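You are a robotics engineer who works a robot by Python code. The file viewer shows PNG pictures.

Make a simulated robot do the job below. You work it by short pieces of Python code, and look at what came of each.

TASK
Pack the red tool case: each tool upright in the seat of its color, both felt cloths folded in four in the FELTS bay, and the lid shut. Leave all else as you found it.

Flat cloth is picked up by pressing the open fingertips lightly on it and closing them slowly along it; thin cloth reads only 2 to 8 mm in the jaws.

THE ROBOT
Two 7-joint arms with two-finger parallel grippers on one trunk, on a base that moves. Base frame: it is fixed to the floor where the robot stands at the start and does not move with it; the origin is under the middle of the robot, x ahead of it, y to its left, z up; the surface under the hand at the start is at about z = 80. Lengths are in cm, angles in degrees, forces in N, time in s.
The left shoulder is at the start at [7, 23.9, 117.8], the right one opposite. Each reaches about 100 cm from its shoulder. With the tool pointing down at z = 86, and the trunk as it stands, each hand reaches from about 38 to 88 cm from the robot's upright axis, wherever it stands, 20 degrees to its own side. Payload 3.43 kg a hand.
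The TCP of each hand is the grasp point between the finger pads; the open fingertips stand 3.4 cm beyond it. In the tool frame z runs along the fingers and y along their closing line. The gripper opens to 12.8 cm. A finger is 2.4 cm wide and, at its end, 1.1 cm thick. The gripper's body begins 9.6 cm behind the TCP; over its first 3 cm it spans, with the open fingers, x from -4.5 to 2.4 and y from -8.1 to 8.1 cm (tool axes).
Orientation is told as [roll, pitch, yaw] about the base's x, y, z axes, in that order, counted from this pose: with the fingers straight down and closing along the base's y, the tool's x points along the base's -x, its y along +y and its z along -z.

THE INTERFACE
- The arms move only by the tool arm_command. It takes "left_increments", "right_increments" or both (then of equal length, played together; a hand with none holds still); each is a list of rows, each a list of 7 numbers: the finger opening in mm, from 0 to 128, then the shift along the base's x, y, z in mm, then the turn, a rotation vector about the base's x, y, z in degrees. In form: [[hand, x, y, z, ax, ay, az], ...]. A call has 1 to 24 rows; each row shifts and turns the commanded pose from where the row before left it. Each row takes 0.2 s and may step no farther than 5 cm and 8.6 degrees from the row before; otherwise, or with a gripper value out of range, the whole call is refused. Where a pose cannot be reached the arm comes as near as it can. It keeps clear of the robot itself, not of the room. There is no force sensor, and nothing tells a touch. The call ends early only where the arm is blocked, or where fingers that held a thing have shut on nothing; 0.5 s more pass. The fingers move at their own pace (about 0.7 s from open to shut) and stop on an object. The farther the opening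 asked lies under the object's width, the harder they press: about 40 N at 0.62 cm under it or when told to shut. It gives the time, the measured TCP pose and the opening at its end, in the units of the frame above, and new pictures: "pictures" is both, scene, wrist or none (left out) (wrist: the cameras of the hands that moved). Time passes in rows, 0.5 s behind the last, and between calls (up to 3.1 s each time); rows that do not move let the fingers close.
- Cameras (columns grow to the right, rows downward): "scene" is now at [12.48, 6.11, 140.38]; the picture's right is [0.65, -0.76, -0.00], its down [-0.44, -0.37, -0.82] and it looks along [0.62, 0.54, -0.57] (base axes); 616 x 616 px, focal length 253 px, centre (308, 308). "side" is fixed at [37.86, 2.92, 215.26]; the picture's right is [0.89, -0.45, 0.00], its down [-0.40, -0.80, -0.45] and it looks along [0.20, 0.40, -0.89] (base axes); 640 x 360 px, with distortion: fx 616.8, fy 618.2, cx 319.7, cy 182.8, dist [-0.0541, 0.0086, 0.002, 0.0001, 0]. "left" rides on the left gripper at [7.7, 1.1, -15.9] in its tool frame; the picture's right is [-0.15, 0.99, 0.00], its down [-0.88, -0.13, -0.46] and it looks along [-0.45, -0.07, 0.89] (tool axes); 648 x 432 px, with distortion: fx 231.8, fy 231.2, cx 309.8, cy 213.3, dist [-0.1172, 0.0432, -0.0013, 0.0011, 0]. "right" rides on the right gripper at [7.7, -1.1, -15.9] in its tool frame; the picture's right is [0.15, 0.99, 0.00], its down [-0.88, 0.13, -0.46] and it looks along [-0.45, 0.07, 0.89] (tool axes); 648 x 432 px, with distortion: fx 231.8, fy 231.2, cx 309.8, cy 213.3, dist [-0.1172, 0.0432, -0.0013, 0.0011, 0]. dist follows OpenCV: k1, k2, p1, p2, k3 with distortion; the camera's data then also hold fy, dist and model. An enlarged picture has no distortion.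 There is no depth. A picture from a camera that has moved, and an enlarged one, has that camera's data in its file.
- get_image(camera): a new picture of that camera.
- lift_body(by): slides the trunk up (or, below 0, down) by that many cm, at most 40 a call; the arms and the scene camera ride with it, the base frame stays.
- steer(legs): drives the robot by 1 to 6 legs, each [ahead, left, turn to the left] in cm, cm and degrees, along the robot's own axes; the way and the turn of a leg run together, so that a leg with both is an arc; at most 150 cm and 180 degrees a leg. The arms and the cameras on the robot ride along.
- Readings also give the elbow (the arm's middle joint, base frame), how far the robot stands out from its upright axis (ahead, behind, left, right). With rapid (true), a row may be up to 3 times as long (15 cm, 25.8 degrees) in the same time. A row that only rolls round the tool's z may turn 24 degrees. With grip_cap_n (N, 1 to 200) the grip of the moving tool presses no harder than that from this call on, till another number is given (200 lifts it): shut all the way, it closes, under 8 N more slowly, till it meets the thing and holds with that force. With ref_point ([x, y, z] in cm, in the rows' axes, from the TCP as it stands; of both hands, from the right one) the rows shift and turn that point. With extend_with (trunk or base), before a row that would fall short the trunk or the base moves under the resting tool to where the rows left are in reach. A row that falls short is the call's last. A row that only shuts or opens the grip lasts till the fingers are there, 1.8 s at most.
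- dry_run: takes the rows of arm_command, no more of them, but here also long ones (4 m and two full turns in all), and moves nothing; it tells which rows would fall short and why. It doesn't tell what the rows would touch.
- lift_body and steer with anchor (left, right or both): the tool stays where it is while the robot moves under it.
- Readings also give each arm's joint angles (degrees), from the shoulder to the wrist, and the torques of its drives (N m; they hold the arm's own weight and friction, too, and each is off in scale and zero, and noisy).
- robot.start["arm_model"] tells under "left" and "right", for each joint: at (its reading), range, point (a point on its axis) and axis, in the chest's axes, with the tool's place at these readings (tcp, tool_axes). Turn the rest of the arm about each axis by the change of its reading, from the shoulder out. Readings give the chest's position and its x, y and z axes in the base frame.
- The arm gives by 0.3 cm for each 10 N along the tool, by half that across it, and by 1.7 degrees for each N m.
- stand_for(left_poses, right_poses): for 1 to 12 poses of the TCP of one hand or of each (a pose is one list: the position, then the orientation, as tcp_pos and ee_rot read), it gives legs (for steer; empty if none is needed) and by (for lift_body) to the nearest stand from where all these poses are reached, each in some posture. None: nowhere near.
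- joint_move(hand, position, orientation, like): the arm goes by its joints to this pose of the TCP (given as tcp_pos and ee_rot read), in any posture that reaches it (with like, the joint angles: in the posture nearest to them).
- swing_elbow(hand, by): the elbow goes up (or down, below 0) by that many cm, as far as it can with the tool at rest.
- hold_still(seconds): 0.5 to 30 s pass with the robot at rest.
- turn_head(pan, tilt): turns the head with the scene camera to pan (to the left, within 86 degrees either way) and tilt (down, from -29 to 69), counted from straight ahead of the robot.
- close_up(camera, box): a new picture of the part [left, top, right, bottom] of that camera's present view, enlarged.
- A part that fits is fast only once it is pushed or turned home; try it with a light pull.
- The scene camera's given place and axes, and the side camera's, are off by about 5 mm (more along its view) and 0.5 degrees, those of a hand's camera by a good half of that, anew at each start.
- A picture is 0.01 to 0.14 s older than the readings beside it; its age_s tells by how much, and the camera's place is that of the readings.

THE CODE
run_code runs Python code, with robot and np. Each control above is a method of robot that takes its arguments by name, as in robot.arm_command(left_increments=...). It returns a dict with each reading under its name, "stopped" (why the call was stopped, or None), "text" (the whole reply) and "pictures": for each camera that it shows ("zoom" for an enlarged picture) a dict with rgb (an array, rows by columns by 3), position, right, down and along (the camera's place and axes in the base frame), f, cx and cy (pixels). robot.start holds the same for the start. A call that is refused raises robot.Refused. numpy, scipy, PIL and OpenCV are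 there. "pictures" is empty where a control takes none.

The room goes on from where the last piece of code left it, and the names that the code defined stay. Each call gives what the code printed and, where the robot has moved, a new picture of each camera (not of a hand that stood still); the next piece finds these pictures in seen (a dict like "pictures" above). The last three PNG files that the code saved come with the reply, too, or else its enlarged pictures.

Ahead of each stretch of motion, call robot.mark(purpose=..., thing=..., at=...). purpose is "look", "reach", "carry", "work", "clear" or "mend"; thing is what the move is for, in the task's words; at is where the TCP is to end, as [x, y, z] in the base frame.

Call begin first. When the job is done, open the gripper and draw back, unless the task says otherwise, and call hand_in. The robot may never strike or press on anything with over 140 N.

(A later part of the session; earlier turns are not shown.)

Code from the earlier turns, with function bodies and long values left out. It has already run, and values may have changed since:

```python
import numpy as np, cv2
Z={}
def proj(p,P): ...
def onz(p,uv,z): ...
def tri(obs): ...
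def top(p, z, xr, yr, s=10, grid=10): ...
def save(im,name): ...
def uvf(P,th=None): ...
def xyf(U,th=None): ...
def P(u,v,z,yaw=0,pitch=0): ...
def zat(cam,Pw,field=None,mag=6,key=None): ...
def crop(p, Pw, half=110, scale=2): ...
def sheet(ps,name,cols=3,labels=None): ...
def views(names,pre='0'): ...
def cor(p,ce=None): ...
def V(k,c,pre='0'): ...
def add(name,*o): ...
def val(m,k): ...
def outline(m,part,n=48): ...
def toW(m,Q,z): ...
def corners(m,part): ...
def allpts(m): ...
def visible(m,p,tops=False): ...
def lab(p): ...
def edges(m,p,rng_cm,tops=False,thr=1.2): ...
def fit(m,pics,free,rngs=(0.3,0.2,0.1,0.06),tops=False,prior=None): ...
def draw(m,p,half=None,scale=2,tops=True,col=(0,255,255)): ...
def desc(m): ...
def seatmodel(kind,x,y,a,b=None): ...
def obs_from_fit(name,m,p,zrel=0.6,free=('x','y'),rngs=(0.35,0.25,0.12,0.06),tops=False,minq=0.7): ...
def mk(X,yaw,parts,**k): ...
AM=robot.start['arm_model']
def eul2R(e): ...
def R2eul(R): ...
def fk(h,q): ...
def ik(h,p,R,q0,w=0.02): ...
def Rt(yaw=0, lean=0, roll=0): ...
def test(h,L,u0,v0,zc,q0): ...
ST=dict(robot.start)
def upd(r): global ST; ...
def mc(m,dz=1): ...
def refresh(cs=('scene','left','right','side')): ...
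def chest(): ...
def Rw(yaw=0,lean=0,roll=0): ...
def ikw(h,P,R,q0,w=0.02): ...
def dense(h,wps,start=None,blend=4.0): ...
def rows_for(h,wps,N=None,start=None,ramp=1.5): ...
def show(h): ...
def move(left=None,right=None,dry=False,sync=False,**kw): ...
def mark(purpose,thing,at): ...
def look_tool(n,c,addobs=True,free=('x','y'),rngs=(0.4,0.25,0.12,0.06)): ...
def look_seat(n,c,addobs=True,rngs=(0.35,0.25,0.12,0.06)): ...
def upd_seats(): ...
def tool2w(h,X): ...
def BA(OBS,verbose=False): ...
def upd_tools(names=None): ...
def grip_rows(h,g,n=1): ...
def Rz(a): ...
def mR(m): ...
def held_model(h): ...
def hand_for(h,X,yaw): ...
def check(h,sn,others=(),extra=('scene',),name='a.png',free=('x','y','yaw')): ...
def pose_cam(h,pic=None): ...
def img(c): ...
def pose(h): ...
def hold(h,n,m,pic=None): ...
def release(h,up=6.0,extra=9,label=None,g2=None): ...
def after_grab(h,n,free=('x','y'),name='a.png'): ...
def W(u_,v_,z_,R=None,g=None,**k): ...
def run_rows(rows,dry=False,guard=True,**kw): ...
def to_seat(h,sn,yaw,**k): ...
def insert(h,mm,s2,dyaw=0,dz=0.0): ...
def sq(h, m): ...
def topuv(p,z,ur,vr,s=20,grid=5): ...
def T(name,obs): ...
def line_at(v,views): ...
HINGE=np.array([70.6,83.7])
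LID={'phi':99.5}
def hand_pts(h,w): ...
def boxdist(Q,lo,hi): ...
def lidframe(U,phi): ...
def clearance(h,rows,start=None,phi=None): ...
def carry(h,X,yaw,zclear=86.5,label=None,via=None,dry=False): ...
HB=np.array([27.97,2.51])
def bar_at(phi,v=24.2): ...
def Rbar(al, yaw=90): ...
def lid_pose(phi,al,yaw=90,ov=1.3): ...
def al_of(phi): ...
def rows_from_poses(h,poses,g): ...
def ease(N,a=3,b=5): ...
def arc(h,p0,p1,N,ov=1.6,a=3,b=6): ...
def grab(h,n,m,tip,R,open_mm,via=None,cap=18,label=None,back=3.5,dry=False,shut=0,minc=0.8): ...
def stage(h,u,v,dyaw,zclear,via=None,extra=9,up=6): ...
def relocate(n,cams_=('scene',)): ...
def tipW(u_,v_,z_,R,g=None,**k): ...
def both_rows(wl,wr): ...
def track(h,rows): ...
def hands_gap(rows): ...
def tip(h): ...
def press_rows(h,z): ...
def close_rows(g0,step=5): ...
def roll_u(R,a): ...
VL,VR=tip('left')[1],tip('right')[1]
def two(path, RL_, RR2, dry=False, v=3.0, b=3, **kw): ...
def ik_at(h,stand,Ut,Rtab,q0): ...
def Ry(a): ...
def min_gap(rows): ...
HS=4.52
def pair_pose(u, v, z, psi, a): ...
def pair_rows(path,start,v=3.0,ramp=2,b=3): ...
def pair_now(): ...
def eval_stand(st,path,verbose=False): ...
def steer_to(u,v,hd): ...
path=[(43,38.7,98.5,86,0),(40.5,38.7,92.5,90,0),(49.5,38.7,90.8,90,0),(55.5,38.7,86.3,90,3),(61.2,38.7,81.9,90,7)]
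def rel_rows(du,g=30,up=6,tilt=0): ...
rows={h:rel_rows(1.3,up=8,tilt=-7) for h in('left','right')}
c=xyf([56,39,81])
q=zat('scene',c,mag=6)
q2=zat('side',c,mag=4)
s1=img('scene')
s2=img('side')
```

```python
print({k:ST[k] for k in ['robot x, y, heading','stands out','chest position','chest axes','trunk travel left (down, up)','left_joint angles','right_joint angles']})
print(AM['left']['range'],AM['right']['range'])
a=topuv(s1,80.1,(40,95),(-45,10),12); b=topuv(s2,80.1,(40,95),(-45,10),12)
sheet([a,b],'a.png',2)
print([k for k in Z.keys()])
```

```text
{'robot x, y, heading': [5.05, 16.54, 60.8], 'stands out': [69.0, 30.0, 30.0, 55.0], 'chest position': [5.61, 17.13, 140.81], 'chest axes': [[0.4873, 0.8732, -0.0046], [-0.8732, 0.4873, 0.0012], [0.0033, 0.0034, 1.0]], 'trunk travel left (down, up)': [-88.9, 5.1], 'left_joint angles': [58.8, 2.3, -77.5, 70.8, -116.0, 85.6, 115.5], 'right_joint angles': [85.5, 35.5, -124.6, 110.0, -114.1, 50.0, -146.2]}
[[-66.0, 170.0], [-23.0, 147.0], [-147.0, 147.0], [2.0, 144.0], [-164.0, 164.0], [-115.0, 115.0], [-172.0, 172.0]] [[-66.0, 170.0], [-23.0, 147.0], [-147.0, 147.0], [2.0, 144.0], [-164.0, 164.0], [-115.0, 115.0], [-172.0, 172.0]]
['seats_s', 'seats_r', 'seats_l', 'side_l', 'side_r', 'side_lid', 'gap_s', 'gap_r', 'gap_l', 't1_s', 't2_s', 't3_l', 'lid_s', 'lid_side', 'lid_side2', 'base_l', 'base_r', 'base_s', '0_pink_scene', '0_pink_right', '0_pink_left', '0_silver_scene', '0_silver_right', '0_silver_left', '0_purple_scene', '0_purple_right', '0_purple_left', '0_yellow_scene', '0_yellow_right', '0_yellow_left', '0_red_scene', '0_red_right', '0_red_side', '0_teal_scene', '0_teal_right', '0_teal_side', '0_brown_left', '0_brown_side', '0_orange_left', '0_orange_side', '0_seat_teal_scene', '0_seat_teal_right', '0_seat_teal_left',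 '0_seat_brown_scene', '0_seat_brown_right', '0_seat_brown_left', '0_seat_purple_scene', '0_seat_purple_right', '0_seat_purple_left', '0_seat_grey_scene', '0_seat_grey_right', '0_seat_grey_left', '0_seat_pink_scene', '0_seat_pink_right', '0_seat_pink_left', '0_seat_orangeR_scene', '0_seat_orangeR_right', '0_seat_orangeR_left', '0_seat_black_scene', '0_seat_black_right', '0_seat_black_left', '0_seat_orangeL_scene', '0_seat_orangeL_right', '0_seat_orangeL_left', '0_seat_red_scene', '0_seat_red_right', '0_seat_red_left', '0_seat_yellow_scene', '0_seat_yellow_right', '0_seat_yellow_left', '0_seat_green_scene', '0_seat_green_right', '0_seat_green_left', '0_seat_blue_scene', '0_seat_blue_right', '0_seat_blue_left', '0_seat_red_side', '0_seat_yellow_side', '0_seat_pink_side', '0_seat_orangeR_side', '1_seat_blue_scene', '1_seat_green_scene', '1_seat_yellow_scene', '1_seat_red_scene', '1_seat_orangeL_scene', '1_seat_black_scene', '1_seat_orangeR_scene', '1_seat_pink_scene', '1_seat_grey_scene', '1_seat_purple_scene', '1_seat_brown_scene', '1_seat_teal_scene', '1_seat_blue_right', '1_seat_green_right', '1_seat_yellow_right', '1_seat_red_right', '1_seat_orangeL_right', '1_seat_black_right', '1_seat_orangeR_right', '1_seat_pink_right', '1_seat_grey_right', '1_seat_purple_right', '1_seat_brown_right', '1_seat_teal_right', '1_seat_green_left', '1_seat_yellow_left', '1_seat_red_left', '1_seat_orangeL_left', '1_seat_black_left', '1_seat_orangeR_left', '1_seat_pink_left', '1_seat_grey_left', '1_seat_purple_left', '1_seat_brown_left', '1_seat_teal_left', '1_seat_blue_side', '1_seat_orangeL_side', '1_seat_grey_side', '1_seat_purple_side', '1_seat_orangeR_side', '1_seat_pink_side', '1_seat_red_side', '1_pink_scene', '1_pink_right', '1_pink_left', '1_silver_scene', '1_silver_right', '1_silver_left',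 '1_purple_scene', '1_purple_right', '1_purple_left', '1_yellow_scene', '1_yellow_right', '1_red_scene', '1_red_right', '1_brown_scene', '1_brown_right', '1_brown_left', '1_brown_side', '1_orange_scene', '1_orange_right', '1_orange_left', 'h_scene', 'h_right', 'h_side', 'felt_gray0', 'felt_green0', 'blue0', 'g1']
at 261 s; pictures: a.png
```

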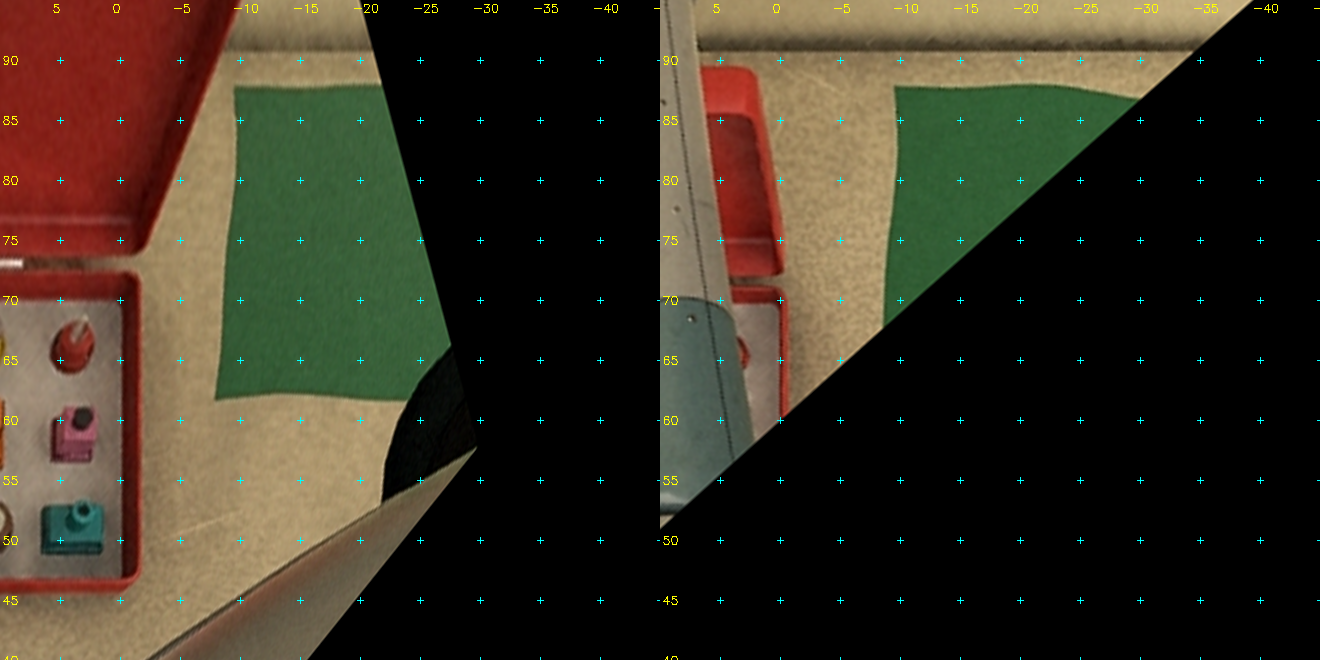

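```python
a=topuv(Z['felt_green0'],80.1,(50,95),(-45,5),16)
save(a,'a.png')
def chest_of(st):
    u0,v0,hd,zc=st; return np.array([u0+0.4*np.cos(np.radians(hd)),v0+0.3,zc])
qL=np.array([58.8, 2.3, -77.5, 70.8, -116.0, 85.6, -60.]); qR=np.array([85.5, 35.5, -124.6, 110.0, -114.1, 50.0, 20.])
for st in [(5.95,0.4,0,141),(9,-6,0,141),(9,-10,0,141),(10,-14,0,141),(9,-10,0,135),(9,-10,-8,141),(9,-20,0,141)]:
    print(st)
    for h,y,q0,v in(('left',90,qL,-10.8),('right',-90,qR,-32.7)):
        q=q0.copy(); out=''
        for u,z,a in[(74.6,92,0),(74.6,80,0),(72,94,0),(62,92,-2),(52,83.5,-15),(48,81.2,-25)]:
            q,e,pts=ik_at(h,st,(u,v,z),Ry(a)@Rt(y,-3),q); out+=' | %.1f %s'%(e,q.round(0).astype(int))
        print('  ',h,out)
```

```text
(5.95, 0.4, 0, 141)
   left  | 0.0 [  64  -10  -74   42 -119   82  -40] | 1.2 [  60  -21  -84   11 -110   63  -56] | 0.0 [  68   -5  -84   55 -110   81  -31] | 0.0 [  63    2  -88   80 -117   84  -12] | 0.0 [  52    4  -98   96 -144   84    8] | 0.0 [  47    2 -105  100 -160   89   17]
   right  | 0.0 [  81   39 -111   71  -85   61  -58] | 0.0 [  69   31 -110   54  -84   54  -67] | 0.0 [  83   43 -111   79  -88   62  -53] | 0.0 [  81   53 -113  101 -102   58  -37] | 0.0 [  61   61 -110  117 -144   52  -11] | 0.0 [  -4   55  -40  121 -162   61  -35]
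(9, -6, 0, 141)
   left  | 0.0 [  60    3  -73   64 -121   87  -33] | 0.0 [  54   -3  -76   45 -124   74  -43] | 0.0 [  60    5  -73   73 -121   90  -28] | 0.0 [  54   10  -76   94 -127   94  -13] | 0.0 [  41   13  -88  108 -153   92    1] | 0.0 [  49    9 -112  111 -162   90   24]
   right  | 0.0 [  83   36 -115   81  -88   59  -46] | 0.0 [  71   30 -115   66  -89   51  -52] | 0.0 [  85   40 -115   88  -91   60  -41] | 0.0 [  83   48 -117  109 -107   58  -23] | 0.0 [  62   54 -115  123 -151   60    2] | 2.1 [ -17   34  -17  126 -162   73  -59]
(9, -10, 0, 141)
   left  | 0.0 [  60    8  -72   69 -121   88  -34] | 0.0 [  54    3  -75   52 -124   75  -42] | 0.0 [  60   10  -72   77 -120   91  -29] | 0.0 [  53   15  -75   98 -126   94  -15] | 0.0 [  40   18  -87  112 -154   92   -1] | 0.0 [  53   13 -117  115 -162   88   28]
   right  | 0.0 [  83   33 -115   81  -89   59  -41] | 0.0 [  72   27 -115   66  -90   51  -48] | 0.0 [  85   36 -115   89  -91   60  -36] | 0.0 [  83   43 -117  109 -108   59  -18] | 0.0 [  62   48 -116  123 -151   63    6] | 3.3 [   2   47  -47  126 -162   73  -33]
(10, -14, 0, 141)
   left  | 0.0 [  58   14  -71   75 -120   89  -34] | 0.0 [  52    9  -75   59 -124   76  -41] | 0.0 [  58   16  -72   83 -119   92  -29] | 0.0 [  51   21  -74  103 -126   94  -15] | 0.0 [  38   24  -85  116 -155   91   -3] | 0.0 [  60   13 -128  119 -162   85   38]
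   right  | 0.0 [  84   30 -116   83  -90   58  -36] | 0.0 [  72   24 -117   69  -92   51  -42] | 0.0 [  86   32 -116   91  -92   59  -31] | 0.0 [  83   39 -118  111 -109   59  -11] | 0.0 [  63   42 -118  124 -152   67   12] | 3.9 [  65   35 -130  126 -162   74   28]
(9, -10, 0, 135)
   left  | 0.0 [  63    9  -70   74 -118   93  -31] | 0.0 [  57    6  -74   62 -123   82  -37] | 0.0 [  64   11  -70   82 -117   96  -26] | 0.0 [  57   16  -73  103 -121   99  -12] | 0.0 [  44   18  -85  119 -148   98    2] | 0.0 [  48   16 -104  123 -162   98   18]
   right  | 0.0 [  88   35 -114   86  -87   63  -40] | 0.0 [  77   30 -115   75  -90   55  -44] | 0.0 [  91   38 -114   93  -88   64  -36] | 0.0 [  89   45 -116  114 -103   63  -18] | 0.0 [  69   50 -116  131 -146   68    7] | 2.0 [  17   53  -63  135 -162   80  -19]
(9, -10, -8, 141)
   left  | 0.0 [  57   19  -69   78 -120   89  -29] | 0.0 [  51   14  -72   63 -125   76  -36] | 0.0 [  57   21  -69   86 -120   92  -24] | 0.0 [  50   24  -72  105 -126   94  -10] | 0.0 [  37   25  -84  116 -155   93    3] | 0.0 [  55   17 -121  119 -162   89   38]
   right  | 0.0 [  81   22 -111   72  -88   62  -47] | 0.0 [  70   15 -112   56  -89   55  -55] | 0.0 [  83   25 -112   81  -90   63  -42] | 0.0 [  82   33 -114  103 -105   60  -23] | 0.0 [  63   40 -114  119 -147   64    0] | 2.3 [  34   46  -85  122 -162   71  -15]
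(9, -20, 0, 141)
   left  | 0.0 [  58   20  -71   77 -119   88  -38] | 0.0 [  52   15  -73   62 -123   76  -45] | 0.0 [  58   22  -71   85 -118   91  -33] | 0.0 [  51   28  -73  105 -124   92  -20] | 0.0 [  36   32  -82  119 -154   88   -7] | 0.5 [  72   10 -145  122 -162   76   55]
   right  | 0.0 [  82   23 -114   79  -90   60  -33] | 0.0 [  71   17 -115   64  -92   53  -40] | 0.0 [  85   25 -114   87  -92   61  -27] | 0.0 [  82   31 -116  107 -108   60   -7] | 0.0 [  64   33 -118  121 -149   71   17] | 1.8 [  73   15 -145  124 -162   75   51]
at 261 s; pictures: a.png
```

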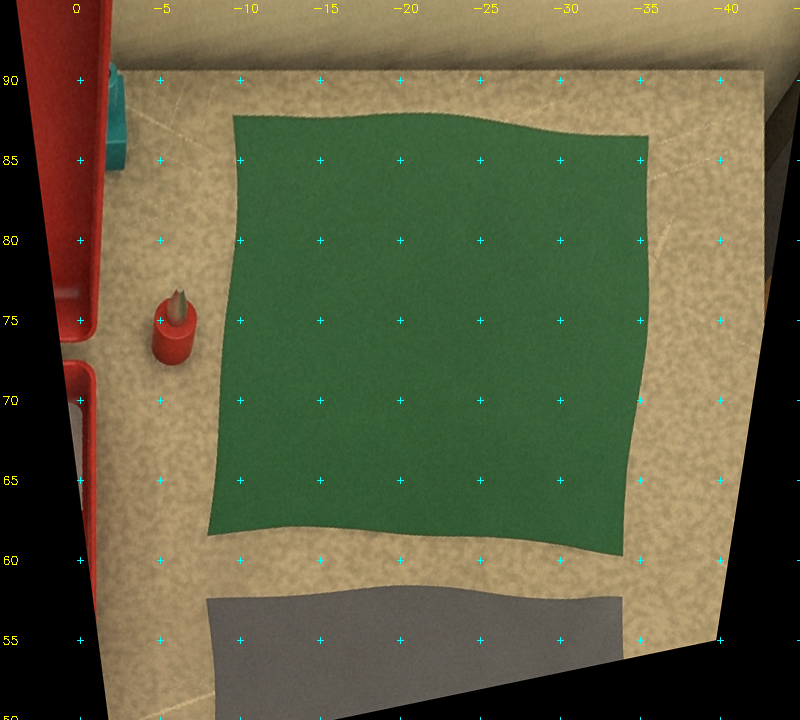

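```python
def arm_clear(pts,rad=(7.0,6.5)):
    # pts: joint points (table frame); capsules shoulder-elbow, elbow-wrist
    out=[]
    for a,b,r in((pts[1],pts[3],rad[0]),(pts[3],pts[5],rad[1])):
        S_=a+(b-a)*np.linspace(0,1,25)[:,None]
        out.append(min(boxdist(lidframe(S_,LID['phi']),[0.5,-1,0],[25.3,49.2,4.4]).min(),np.linalg.norm(S_-bar_at(LID['phi']),axis=1).min()-5)-r)
    return min(out)
def ev(st,verbose=True):
    print(st)
    for h,y,q0,v,s,y2 in(('left',90,qL,-10.9,1,180),('right',-90,qR,-33.5,-1,0)):
        q=q0.copy(); out=''
        for u,z,a in[(74.6,92,0),(74.6,80,0),(73,94,0),(58,83.5,-18),(54.5,81.2,-25)]:
            q,e,pts=ik_at(h,st,(u,v,z),Ry(a)@Rt(y,-3),q); out+=' | %.1f %s c%.0f'%(e,q.round(0).astype(int),arm_clear(pts))
        print('  ',h,out); out=''
        q[6]+=80*s
        for u,vv,z in[(61,-22,88),(61,-22,80),(59,-22,91),(st[0]+47,st[1]-15,99.3)]:
            q,e,pts=ik_at(h,st,(u+s*HS,vv,z),Rt(y2,8),q); out+=' | %.1f %s c%.0f'%(e,q.round(0).astype(int),arm_clear(pts))
        print('     f2',out)
for st in [(8,-5,0,141),(8,-8,0,141),(7,-8,0,141),(8,-3,-5,141),(8,-8,5,141)]: ev(st)
```

```text
(8, -5, 0, 141)
   left  | 0.0 [  61    1  -73   60 -121   86  -35] c6 | 0.0 [  56   -6  -75   38 -123   72  -45] c0 | 0.0 [  62    3  -73   66 -120   89  -31] c8 | 0.0 [  43   11  -85   99 -154   87   -6] c20 | 0.0 [  45   11  -98  102 -162   86    8] c21
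     f2  | 0.0 [  56  -15  -70   46 -126   90   57] c13 | 0.3 [  57  -21  -89   26 -109   74   50] c13 | 0.0 [  64  -11  -87   57 -108   86   68] c14 | 0.0 [  69   -4  -84   78 -104   93   81] c17
   right  | 0.0 [  82   37 -114   78  -87   59  -49] c29 | 0.0 [  71   30 -113   62  -87   51  -56] c28 | 0.0 [  84   40 -114   83  -89   61  -46] c30 | 0.0 [  60   54 -107  114 -146   56   -8] c36 | 0.0 [  17   54  -62  118 -162   64  -24] c40
     f2  | 0.0 [  36   37  -65  116 -139   94 -113] c25 | 0.0 [  32   35  -68  107 -144   84 -116] c24 | 0.0 [  37   38  -65  123 -137   98 -110] c27 | 0.0 [  42   36  -62  135 -130  111  -99] c32
(8, -8, 0, 141)
   left  | 0.0 [  61    5  -73   64 -120   87  -35] c6 | 0.0 [  55   -2  -75   44 -123   73  -45] c0 | 0.0 [  61    6  -73   70 -120   89  -31] c8 | 0.0 [  42   15  -83  102 -154   87   -7] c20 | 0.0 [  46   15  -99  105 -162   85    9] c21
     f2  | 0.0 [  56  -10  -72   53 -124   91   59] c12 | 0.0 [  52  -15  -74   36 -126   81   51] c12 | 0.0 [  56   -8  -72   63 -123   96   65] c13 | 0.0 [  58   -7  -69   78 -119  106   76] c17
   right  | 0.0 [  83   35 -114   78  -88   59  -46] c29 | 0.0 [  71   28 -114   63  -88   52  -53] c28 | 0.0 [  85   37 -114   84  -89   61  -43] c30 | 0.0 [  60   51 -107  115 -147   58   -5] c36 | 0.5 [  16   49  -59  118 -162   68  -26] c40
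     f2  | 0.0 [  34   32  -63  115 -142   98 -114] c25 | 0.0 [  30   31  -66  106 -147   87 -117] c24 | 0.0 [  35   33  -62  121 -140  102 -110] c27 | 0.0 [  40   35  -60  135 -131  113 -101] c34
(7, -8, 0, 141)
   left  | 0.0 [  62    4  -73   61 -120   86  -37] c6 | 0.0 [  56   -3  -75   40 -122   72  -47] c1 | 0.0 [  62    6  -73   67 -119   89  -33] c8 | 0.0 [  43   14  -83  101 -153   87   -8] c20 | 0.0 [  45   15  -97  104 -162   84    7] c22
     f2  | 0.0 [  56  -11  -71   50 -125   91   57] c13 | 0.0 [  53  -17  -72   31 -126   79   47] c13 | 0.0 [  56   -9  -70   60 -124   96   62] c14 | 0.0 [  57   -7  -68   78 -121  107   75] c18
   right  | 0.0 [  82   34 -113   76  -87   60  -48] c29 | 0.0 [  70   27 -113   60  -87   53  -55] c28 | 0.0 [  84   36 -113   82  -89   61  -44] c30 | 0.0 [  60   50 -106  114 -146   58   -6] c36 | 0.2 [  20   50  -63  117 -162   67  -24] c40
     f2  | 0.0 [  38   33  -66  114 -140   95 -112] c25 | 0.0 [  33   31  -69  104 -145   85 -115] c24 | 0.0 [  38   34  -65  120 -138  100 -109] c27 | 0.0 [  41   35  -62  135 -130  111 -100] c34
(8, -3, -5, 141)
   left  | 0.0 [  61    5  -72   64 -121   87  -31] c6 | 0.0 [  55   -1  -74   44 -124   73  -40] c0 | 0.0 [  61    7  -72   70 -120   90  -27] c7 | 0.0 [  43   13  -84  100 -154   89   -2] c19 | 0.0 [  45   12  -97  103 -162   87   12] c19
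     f2  | 0.0 [  56  -11  -70   49 -125   91   61] c12 | 0.0 [  53  -18  -71   30 -127   79   51] c12 | 0.0 [  56   -9  -69   59 -125   95   66] c13 | 0.0 [  56   -1  -66   83 -120  108   78] c15
   right  | 0.0 [  81   31 -111   72  -87   62  -55] c29 | 0.0 [  69   25 -111   55  -86   54  -63] c28 | 0.0 [  83   34 -111   78  -88   63  -51] c30 | 0.0 [  60   51 -104  111 -143   55  -15] c36 | 0.0 [  50   54 -103  115 -162   55   -6] c40
     f2  | 0.0 [  65   36 -101  113 -128   74 -100] c25 | 0.0 [  58   34 -104  104 -134   67 -101] c24 | 0.0 [  66   38 -101  120 -127   77  -97] c27 | 0.0 [  72   34  -98  132 -121   87  -86] c31
(8, -8, 5, 141)
   left  | 0.0 [  62   -3  -74   56 -120   85  -39] c6 | 0.0 [  56  -11  -76   33 -122   71  -51] c1 | 0.0 [  62    0  -74   64 -120   88  -35] c8 | 0.0 [  43   10  -85   99 -153   86  -10] c20 | 0.0 [  45   11  -99  103 -162   84    4] c24
     f2  | 0.0 [  56  -18  -71   45 -126   90   54] c13 | 0.8 [  57  -21  -90   30 -111   74   49] c13 | 0.0 [  64  -13  -88   56 -108   86   65] c14 | 0.0 [  68  -11  -85   72 -105   94   77] c19
   right  | 0.0 [  84   42 -116   83  -89   57  -43] c29 | 0.0 [  72   35 -116   69  -89   49  -49] c28 | 0.0 [  86   44 -116   89  -90   59  -40] c30 | 0.0 [  60   56 -109  118 -150   57    0] c36 | 1.0 [   0   48  -39  120 -162   70  -34] c40
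     f2  | 0.0 [  22   32  -47  119 -147  103 -120] c25 | 0.0 [  19   31  -50  109 -153   92 -123] c24 | 0.0 [  23   32  -46  125 -146  109 -117] c27 | 0.0 [  36   39  -56  139 -131  113  -99] c34
at 261 s; pictures: none, as the robot has not moved
```

```python
for st in [(8,-8,0,141),(8,-12,0,141),(9,-16,0,141),(8,-8,-8,141),(8,-12,0,145)]:
    for ln in(-3,2,5):
        q,e,pts=ik_at('left',st,(74.6,-11.0,80),Rt(90,ln),np.array([55,-2,-75,44,-123,73,-45.]))
        print(st,ln,'e%.1f'%e,q.round(0),'c%.1f'%arm_clear(pts),'elbow',pts[3].round(0),'wrist',pts[5].round(1))
c,A=chest(); 
ptsL=fk('left',np.array(ST['left_joint angles']))[2]@A.T+c
print(uvf(ptsL))
z=zat('side',ptsL[5],mag=3); z2=zat('scene',ptsL[5],mag=4)
def circ(z,P,r):
    im=z['rgb']; uv=proj(cor(z),P); d=np.dot(P-z['position'],z['along']); cv2.circle(im,(int(uv[0]),int(uv[1])),int(r*z['f']/d),(255,255,0),1)
for zz in(z,z2):
    zz['rgb']=zz['rgb'].copy()
    for t in(0,0.25,0.5): circ(zz,ptsL[5]+(ptsL[3]-ptsL[5])*t,5)
sheet([z,z2],'a.png',2)
```

```text
(8, -8, 0, 141) -3 e0.0 [  55.   -2.  -75.   44. -123.   73.  -45.] c0.5 elbow [ 50.  11. 117.] wrist [ 74.2  -9.9 107. ]
(8, -8, 0, 141) 2 e0.0 [  56.   -5.  -77.   40. -125.   75.  -44.] c2.3 elbow [ 50.   9. 118.] wrist [ 74.2 -12.3 107. ]
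(8, -8, 0, 141) 5 e0.0 [  57.   -8.  -78.   36. -126.   76.  -44.] c3.5 elbow [ 50.   7. 119.] wrist [ 74.2 -13.7 106.9]
(8, -12, 0, 141) -3 e0.0 [  54.    4.  -75.   50. -123.   74.  -44.] c0.5 elbow [ 50.  12. 117.] wrist [ 74.2  -9.9 107. ]
(8, -12, 0, 141) 2 e0.0 [  55.    1.  -77.   47. -125.   77.  -43.] c2.2 elbow [ 50.   9. 117.] wrist [ 74.2 -12.3 107. ]
(8, -12, 0, 141) 5 e0.0 [  56.   -1.  -78.   44. -126.   78.  -42.] c3.3 elbow [ 50.   8. 118.] wrist [ 74.2 -13.7 106.9]
(9, -16, 0, 141) -3 e0.0 [  53.   10.  -75.   58. -123.   75.  -43.] c0.3 elbow [ 50.  12. 116.] wrist [ 74.2  -9.9 107. ]
(9, -16, 0, 141) 2 e0.0 [  54.    7.  -77.   56. -125.   78.  -41.] c2.0 elbow [ 51.  10. 117.] wrist [ 74.2 -12.3 107. ]
(9, -16, 0, 141) 5 e0.0 [  55.    6.  -78.   54. -126.   79.  -40.] c3.0 elbow [ 51.   9. 117.] wrist [ 74.2 -13.7 106.9]
(8, -8, -8, 141) -3 e0.0 [  53.   10.  -73.   57. -124.   75.  -37.] c-0.3 elbow [ 53.  15. 116.] wrist [ 74.2  -9.9 107. ]
(8, -8, -8, 141) 2 e0.0 [  54.    8.  -75.   54. -125.   78.  -36.] c1.2 elbow [ 53.  12. 117.] wrist [ 74.2 -12.2 107. ]
(8, -8, -8, 141) 5 e0.0 [  55.    6.  -77.   52. -126.   80.  -35.] c2.2 elbow [ 53.  11. 117.] wrist [ 74.2 -13.7 106.9]
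(8, -12, 0, 145) -3 e0.0 [  52.    0.  -75.   41. -123.   69.  -49.] c0.9 elbow [ 49.   9. 120.] wrist [ 74.2  -9.9 107. ]
(8, -12, 0, 145) 2 e0.0 [  54.   -3.  -77.   36. -125.   71.  -48.] c2.9 elbow [ 49.   6. 121.] wrist [ 74.2 -12.3 107. ]
(8, -12, 0, 145) 5 e0.0 [  54.   -6.  -79.   33. -126.   72.  -48.] c4.1 elbow [ 49.   4. 121.] wrist [ 74.2 -13.7 106.9]
[[  6.27  30.53 140.88]
 [  1.44  36.42 140.9 ]
 [  9.6   43.79 134.24]
 [ 31.02  58.83 119.25]
 [ 41.88  56.6  117.3 ]
 [ 62.46  46.59 116.91]
 [ 62.47  45.87 111.46]]
at 261 s; pictures: a.png
```

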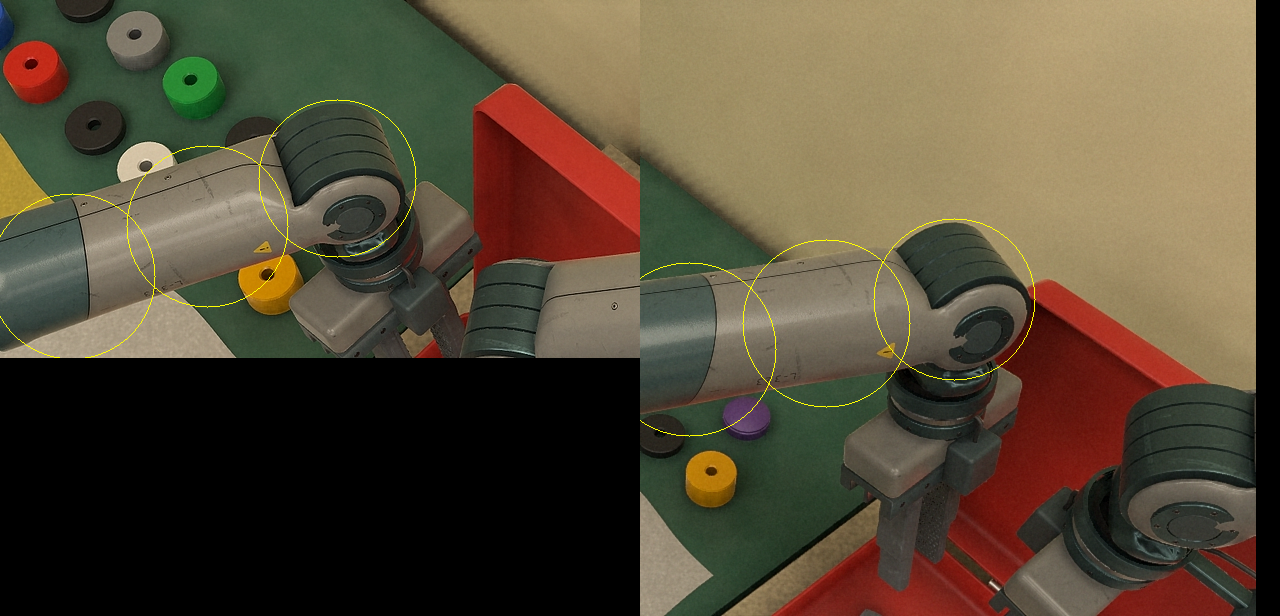

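```python
S3=(8,-8,0)
def base_now():
    x,y,h0=ST['robot x, y, heading']; b=uvf([x,y,0]); return np.array([b[0],b[1],h0-21.5])
def carry_to(U,st0,st1):
    U=np.array(U,float); return (U-[st0[0],st0[1],0])@Rz(st1[2]-st0[2]).T+[st1[0],st1[1],0]
def steer_check(poses,st1,qs=None):
    b0=base_now(); out=[]
    for f in np.linspace(0,1,15):
        st=b0+(np.array(st1[:3])-b0)*f; o=[]
        for h,(p,R) in poses.items():
            U=carry_to(uvf(hand_pts(h,4)@R.T+p),b0,st)
            o.append(min(boxdist(lidframe(U,LID['phi']),[0.5,-1,0],[25.3,49.2,4.4]).min(),np.linalg.norm(U-bar_at(LID['phi']),axis=1).min()-5))
            if qs: o.append(arm_clear(carry_to(qs[h],b0,st),(6,5)))
        out.append(o)
    print('steer clearance',np.min(out,0).round(1))
b0=base_now(); print(b0)
Lpre=carry_to((57,-9.5,96),S3,b0); Rpre=carry_to((54,-33,96),S3,b0); print(Lpre,Rpre)
wl=[tipW(*Lpre,Rw(205,3),g=36,v=3.0)]; wr=[tipW(*Rpre,Rw(25,0),g=36,v=3.0)]
rows=both_rows(wl,wr); hands_gap(rows); clearance('left',rows['left']); clearance('right',rows['right']); run_rows(rows,dry=True)
ends={h:track(h,rows[h])[-1] for h in rows}
qs={}
for h in rows:
    q=np.array(ST[h+'_joint angles'],float)
    for p,R in track(h,rows[h]): q,e,pts=ikw(h,p,R,q)
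    qs[h]=pts; print(h,q.round(0),e,pts[3].round(0))
steer_check(ends,S3,qs)
```

```text
[10.76 13.54 39.3 ]
[49.63 43.41 96.  ] [62.19 23.33 96.  ]
gap between hands [4.  4.4 4.3 3.5 2.  0.5 3.2 5.4 6.9 7.3]
min clearance: lid 3.1 (row 0) wall 20.9 lowest z 90.0
min clearance: lid 2.4 (row 2) wall 19.8 lowest z 89.9
dry 10 rows: every row is in reach
left [  65.   15.  -87.  103. -111.   92.   73.] 1.6698513915193575e-05 [ 26.  67. 123.]
right [  87.   49. -118.  124. -110.   67.  -86.] 3.152490538813811e-05 [ 74.  -5. 137.]
steer clearance [ 6.4 14.1  4.8  9.6]
at 261 s; pictures: scene, side
```

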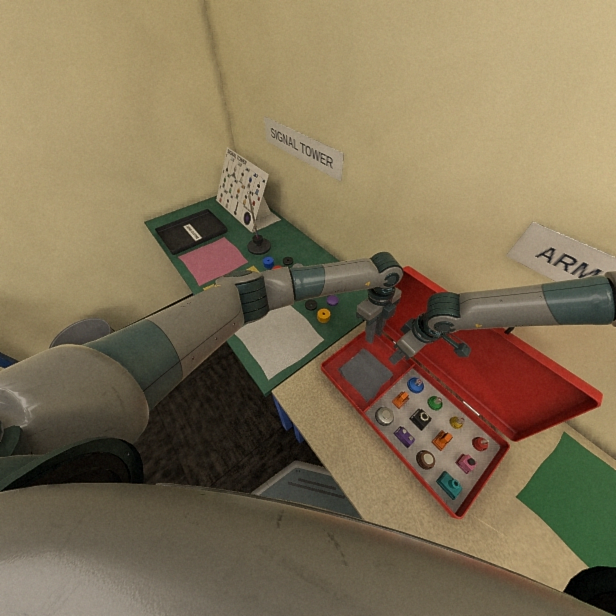

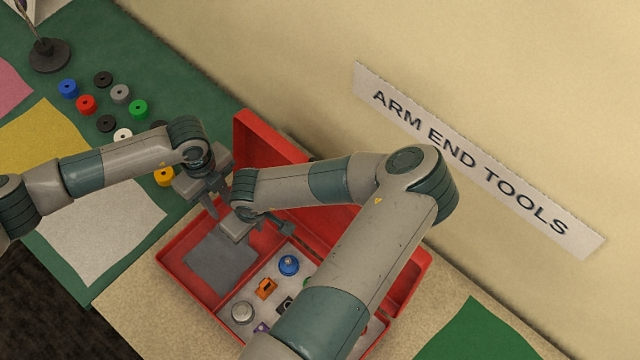

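```python
wl=[tipW(56.5,45.5,93,Rw(255,7),g=32,v=3.0),tipW(49.6,44,96,Rw(210,3),g=36,v=3.0)]
wr=[tipW(60.5,28,93,Rw(75,6),g=32,v=3.0),tipW(60,22.5,96,Rw(30,0),g=36,v=3.0)]
rows=both_rows(wl,wr); hands_gap(rows); clearance('left',rows['left']); clearance('right',rows['right']); run_rows(rows,dry=True)
ends={h:track(h,rows[h])[-1] for h in rows}
qs={}
for h in rows:
    q=np.array(ST[h+'_joint angles'],float)
    for p,R in track(h,rows[h]): q,e,pts=ikw(h,p,R,q)
    qs[h]=pts; print(h,q.round(0),e,pts[3].round(0), carry_to(uvf(ends[h][0]),b0,S3))
steer_check(ends,S3,qs)
```

```text
gap between hands [4.7 7.2 9.2 8.6 7.  4.7 3.9 5.7 7.2 7.6]
min clearance: lid 3.4 (row 0) wall 21.2 lowest z 90.2
min clearance: lid 3.0 (row 0) wall 20.7 lowest z 90.1
dry 10 rows: every row is in reach
left [  65.   16.  -86.  103. -111.   93.   77.] 1.5434237204717638e-05 [ 26.  67. 123.] [57.53 -9.06 99.4 ]
right [  86.   49. -118.  127. -113.   68.  -87.] 2.8645901454099268e-05 [ 74.  -5. 137.] [ 51.78 -32.25  99.4 ]
steer clearance [ 6.2 14.   6.6 11.4]
at 261 s; pictures: scene, side
```

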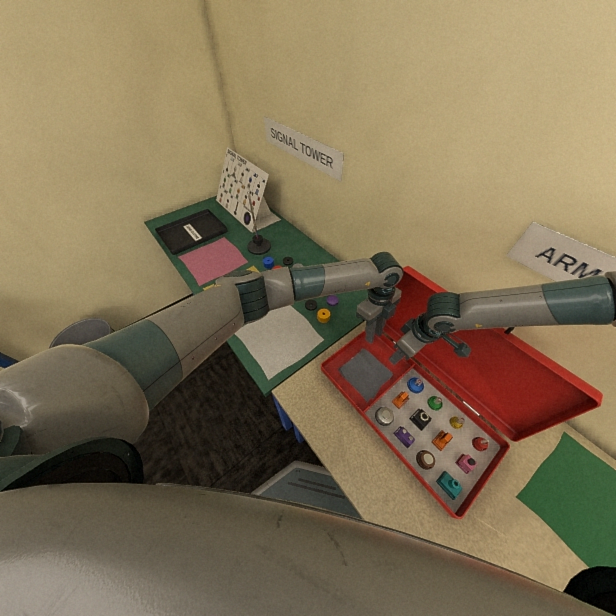

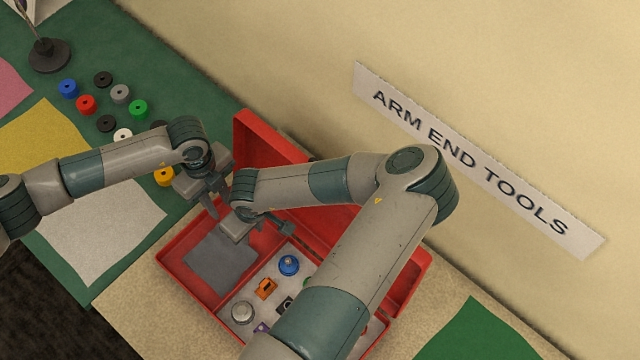

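```python
found=[]
def scan(name,o,d=0):
    if isinstance(o,dict):
        if 'rgb' in o and 'along' in o:
            try:
                uv=proj(o,xyf([15,-45,10.])); H_,W_=o['rgb'].shape[:2]
                dd=np.dot(xyf([15,-45,10.])-o['position'],o['along'])
                if dd>0 and -50<uv[0]<W_+50 and -50<uv[1]<H_+50: found.append((name,o,uv))
            except Exception as e: pass
        elif d<3:
            for k,v in list(o.items()): scan(name+'.'+str(k),v,d+1)
    elif isinstance(o,(list,tuple)) and d<2 and len(o)<40:
        for k,v in enumerate(o): scan(name+'.%d'%k,v,d+1)
for k,v in list(globals().items()):
    if not k.startswith('_') and k not in('found',): scan(k,v)
scan('start',robot.start)
print([(n,u.round(0)) for n,o,u in found])
if found: sheet([o for n,o,u in found[:6]],'a.png',3,[n for n,o,u in found[:6]])
```

```text
[('seen.left', array([251., 262.])), ('z3.pictures.zoom', array([182., 230.])), ('Z.seats_l', array([46., 84.])), ('Z.base_l', array([315., 318.])), ('Z.base_r', array([201., 208.])), ('Z.0_pink_left', array([ 82., 320.])), ('Z.0_silver_left', array([521., 196.])), ('Z.0_seat_brown_left', array([ 9., 19.])), ('Z.1_pink_left', array([ 90., -48.])), ('Z.1_silver_left', array([525.,  18.])), ('S0.right', array([232.,  56.])), ('S0.left', array([129., 126.])), ('CUR.left', array([251., 262.])), ('r.pictures.left', array([85., 20.])), ('ST.pictures.right', array([232.,  56.])), ('ST.pictures.left', array([129., 126.])), ('TV.pink.2', array([ 82., 320.])), ('TV.pink.5', array([ 90., -48.])), ('TV.silver.2', array([521., 196.])), ('TV.silver.5', array([525.,  18.])), ('start.pictures.right', array([232.,  56.])), ('start.pictures.left', array([129., 126.]))]
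at 261 s; pictures: a.png
```

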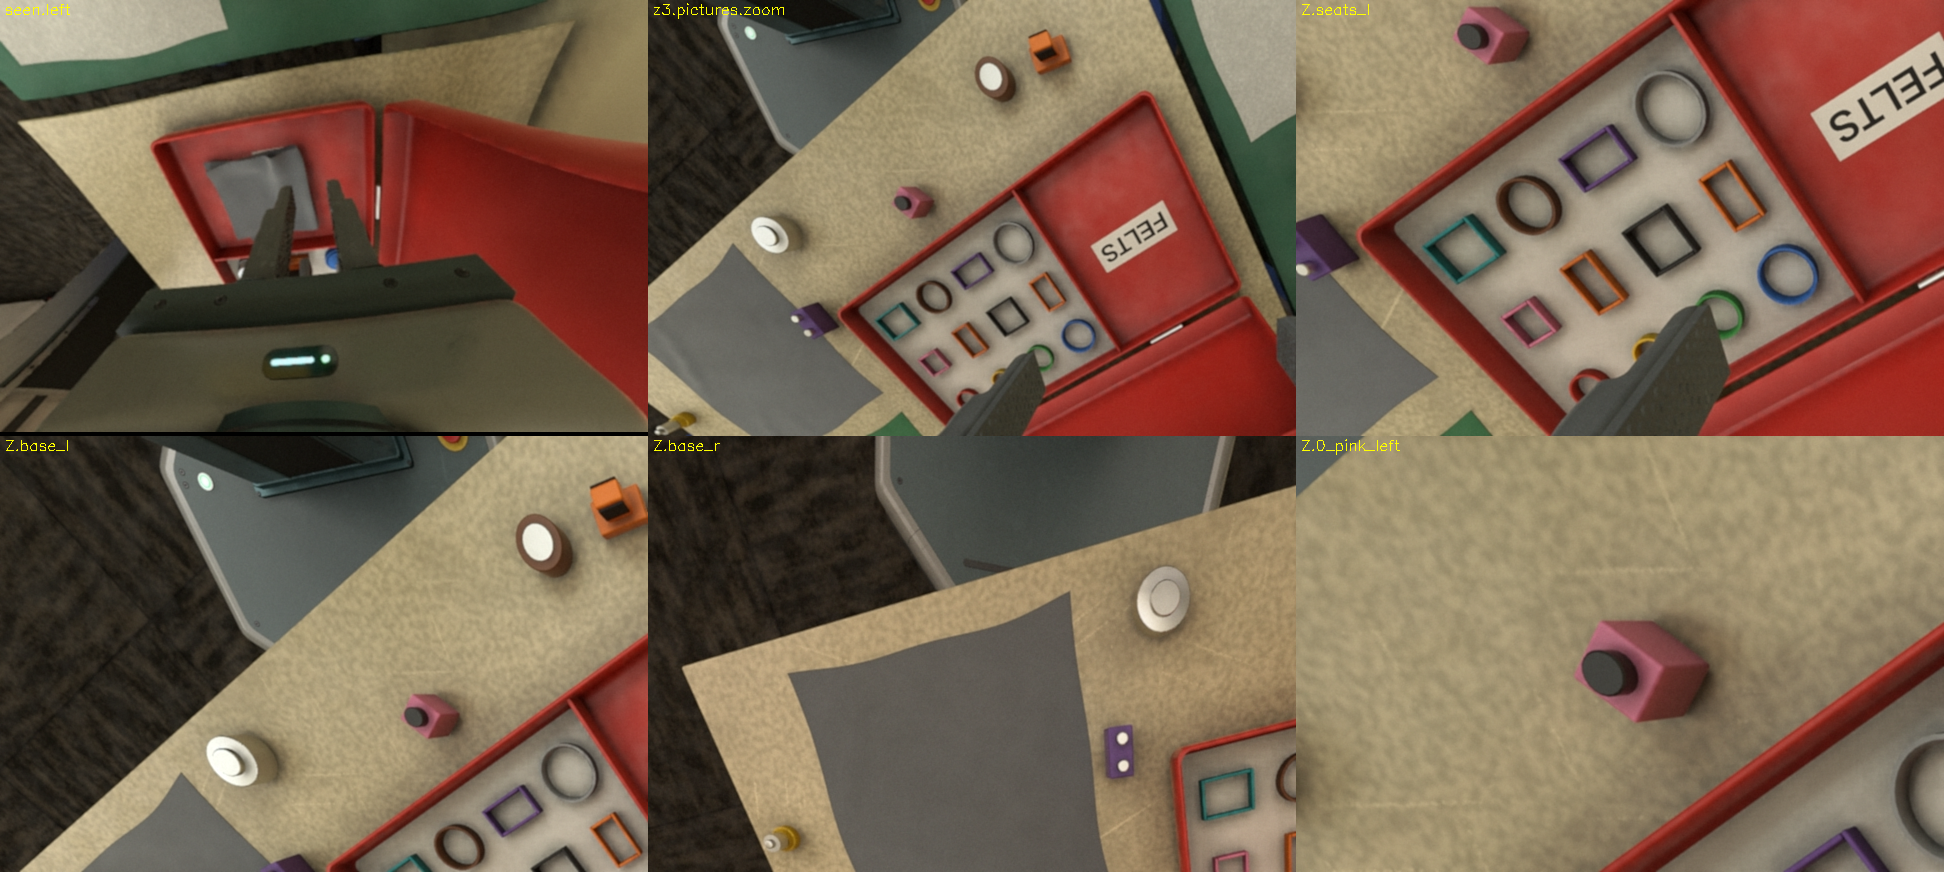

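```python
def topxy(p,z,xr,yr,s=5):
    p=cor(p); xs=xr[1]-(np.arange(int((xr[1]-xr[0])*s))+.5)/s; ys=yr[1]-(np.arange(int((yr[1]-yr[0])*s))+.5)/s
    X,Y=np.meshgrid(xs,ys,indexing='ij'); uv=proj(p,np.stack([X,Y,np.full_like(X,z)],-1)).astype(np.float32)
    im=cv2.remap(p['rgb'],uv[...,0],uv[...,1],cv2.INTER_CUBIC); im=(255*(im/255.)**0.6).astype(np.uint8)
    for x in range(xr[0],xr[1]+1,10):
        cv2.putText(im,'%g'%x,(2,int((xr[1]-x)*s)+4),0,0.4,(255,255,0),1)
        for y in range(yr[0],yr[1]+1,10): cv2.drawMarker(im,(int((yr[1]-y)*s),int((xr[1]-x)*s)),(0,255,255),cv2.MARKER_CROSS,6,1)
    for y in range(yr[0],yr[1]+1,10): cv2.putText(im,'%g'%y,(int((yr[1]-y)*s)-8,12),0,0.4,(255,255,0),1)
    return im
sheet([topxy(Z[k],z,(-40,50),(-60,40)) for k in('base_l','base_r') for z in(15,22,30)],'a.png',3)
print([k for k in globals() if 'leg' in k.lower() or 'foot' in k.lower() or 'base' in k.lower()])
```

```text
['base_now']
at 261 s; pictures: a.png
```

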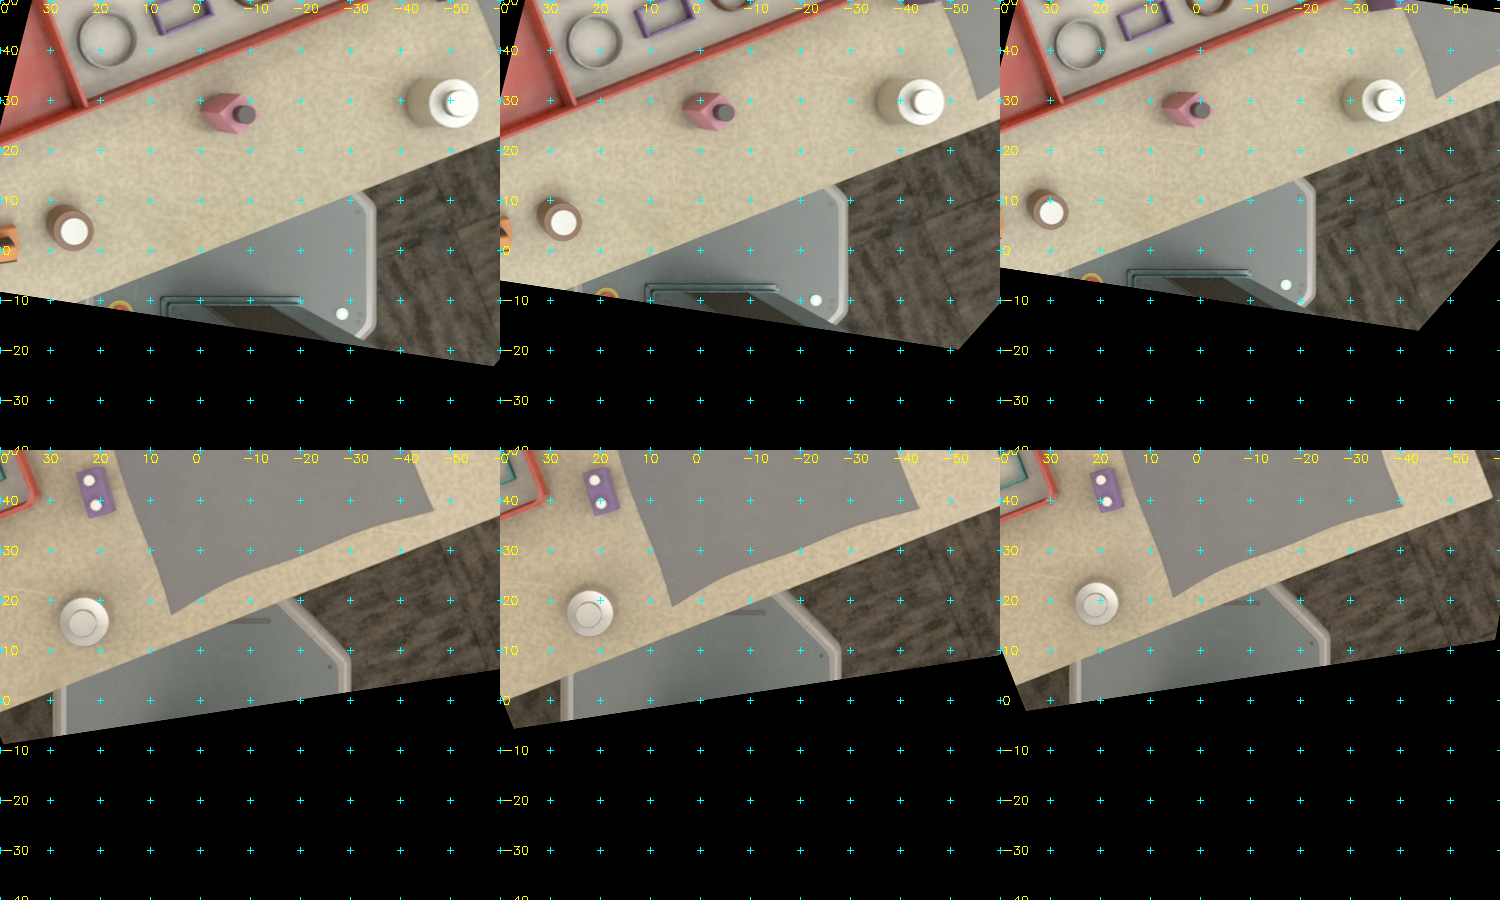

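```python
mark('clear','grey felt cloth',ends['right'][0])
run_rows(rows)
S3=(7.8,-7.6,0)
mark('reach','green felt cloth',xyf(carry_to(uvf(pose('right')[0]),base_now(),S3)))
r=steer_to(*S3); print(r['text'][:400])
show('left'); show('right')
s1=img('scene'); sheet([s1['rgb'],topuv(s1,80.1,(45,95),(-45,5),12)],'a.png',2)
```

```text
left uvz [49.74 44.1  99.43] rpy(table) [  -0.    -2.8 -149.7] w 3.57 q [  65.   16.  -86.  104. -112.   93.   78.] elbow [ 25.  67. 123.] t 263.7
right uvz [59.96 22.51 99.39] rpy(table) [-0.2  0.2 29.9] w 3.57 q [  86.   48. -118.  128. -113.   68.  -86.] elbow [ 74.  -5. 137.] t 263.7
leg [-10.09 -19.29] -39.3
now [ 8.03 -7.73] 0.5
t: 266.4
left_tcp_pos: [56.15, 13.39, 99.45]
left_ee_rot: [-0.1, -3.0, -167.4]
left_gripper_width: 3.57
left_joint angles: [64.7, 15.8, -86.3, 104.0, -111.7, 93.1, 77.7]
left_joint torques: [20.08, -0.57, 8.88, 2.49, 0.12, -0.13, -0.17]
left_elbow: [39.91, 42.9, 123.1]
right_tcp_pos: [59.69, -10.21, 99.36]
right_ee_rot: [-0.2, 0.2, 12.5]
right_gripper_width: 3.57
right_joint angles: [86.0, 48.6, -
left uvz [57.26 -8.15 99.45] rpy(table) [ -0.1  -2.9 171.1] w 3.57 q [  65.   16.  -86.  104. -112.   93.   78.] elbow [ 53.  25. 123.] t 266.4
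right uvz [ 51.74 -31.48  99.41] rpy(table) [-0.1  0.2 -9. ] w 3.57 q [  86.   49. -118.  128. -113.   68.  -86.] elbow [ 46. -61. 137.] t 266.4
at 266 s; pictures: scene, right, left, side, a.png
```

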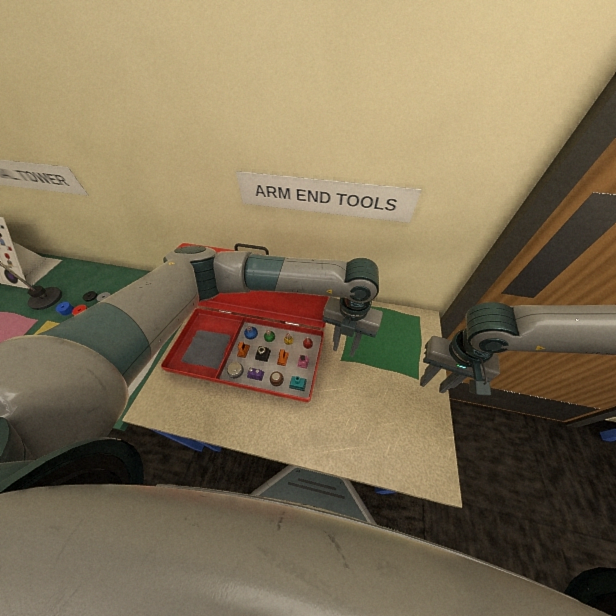

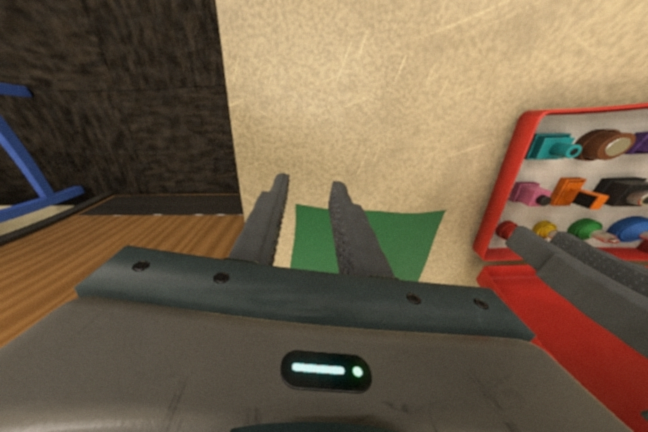

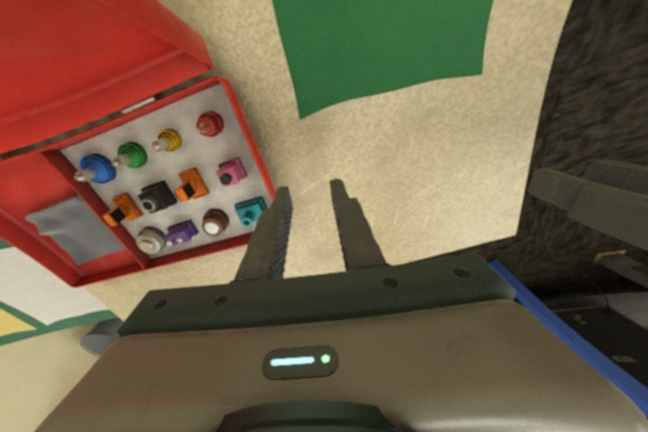

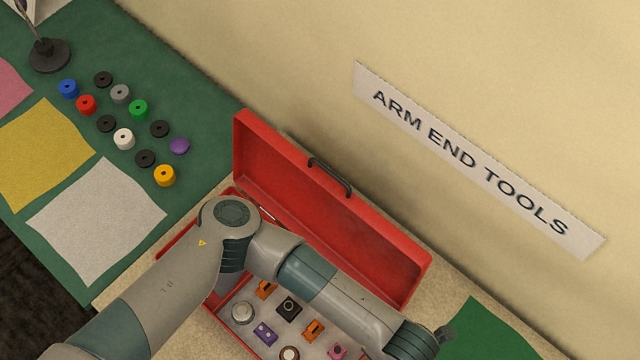

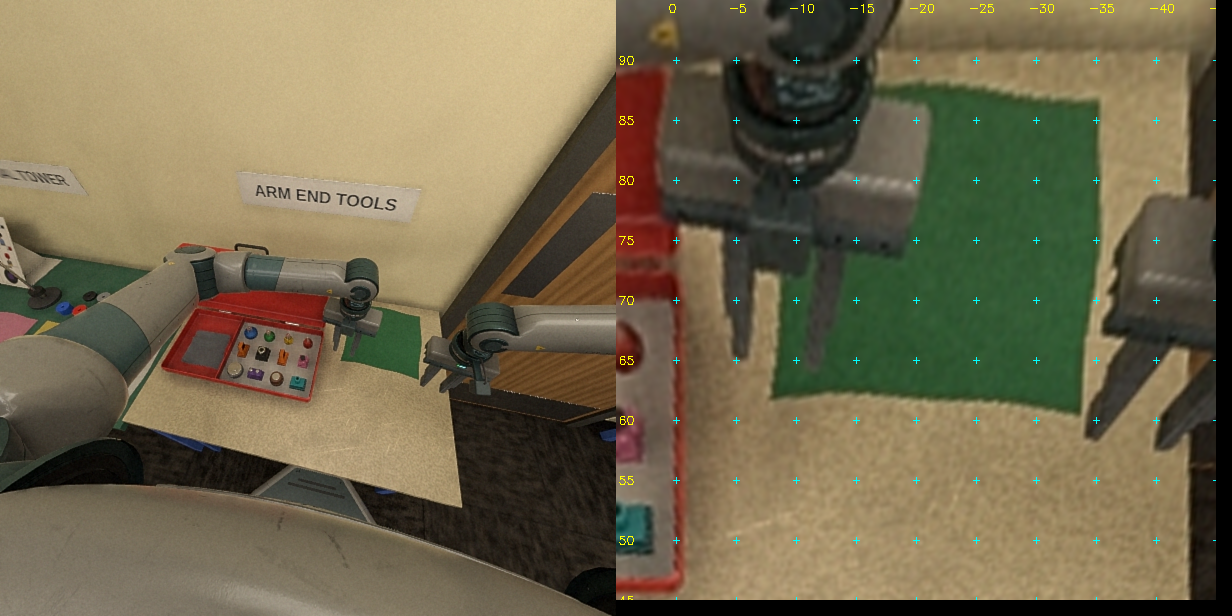

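```python
pl=img('left'); pr=img('right')
sheet([topuv(pl,80.1,(55,92),(-42,2),14),topuv(pr,80.1,(55,92),(-42,2),14)],'a.png',2)
RLg=Rw(87,0); RRg=Rw(-93,-6)
PL=np.array([74.7,-11.0]); PR=np.array([73.55,-33.4])
wl=[tipW(64,-11,92.5,Rw(112,0),g=45,v=3.2),tipW(73.5,-11,86.5,RLg,g=45,v=3.0,b=2.5),tipW(*PL,82,RLg,g=45,v=2)]
wr=[tipW(62,-34,92.5,Rw(-68,-5),g=45,v=3.2),tipW(72.4,-33.6,86.5,RRg,g=45,v=3.0,b=2.5),tipW(*PR,82,RRg,g=45,v=2)]
rows=both_rows(wl,wr); hands_gap(rows); clearance('left',rows['left']); clearance('right',rows['right']); run_rows(rows,dry=True)
def arm_track(h,rows):
    q=np.array(ST[h+'_joint angles'],float); c=[]
    for p,R in track(h,rows):
        q,e,pts=ikw(h,p,R,q); c.append(arm_clear(pts,(6,5)))
    print(h,'arm-lid',np.round(c,0),q.round(0),'e%.1f'%e)
for h in rows: arm_track(h,rows[h])
```

```text
gap between hands [7.7 7.6 7.  7.3 8.8 7.6 7.4 6.4 4.1 3.5 4.1 4.4 4.5 4.4 4.3 4.3]
min clearance: lid 3.6 (row 9) wall 8.5 lowest z 82.0
min clearance: lid 24.2 (row 15) wall 9.8 lowest z 81.9
dry 16 rows: every row is in reach
left arm-lid [17. 17. 16. 15. 15. 14. 14. 13. 12. 10.  8.  6.  5.  4.  3.  3.] [  64.   -2.  -96.   46. -106.   69.  -41.] e0.0
right arm-lid [35. 35. 35. 34. 34. 34. 34. 33. 33. 32. 32. 31. 31. 30. 30. 30.] [  69.   34. -106.   70.  -93.   55.  -48.] e0.0
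at 266 s; pictures: scene, side, a.png
```

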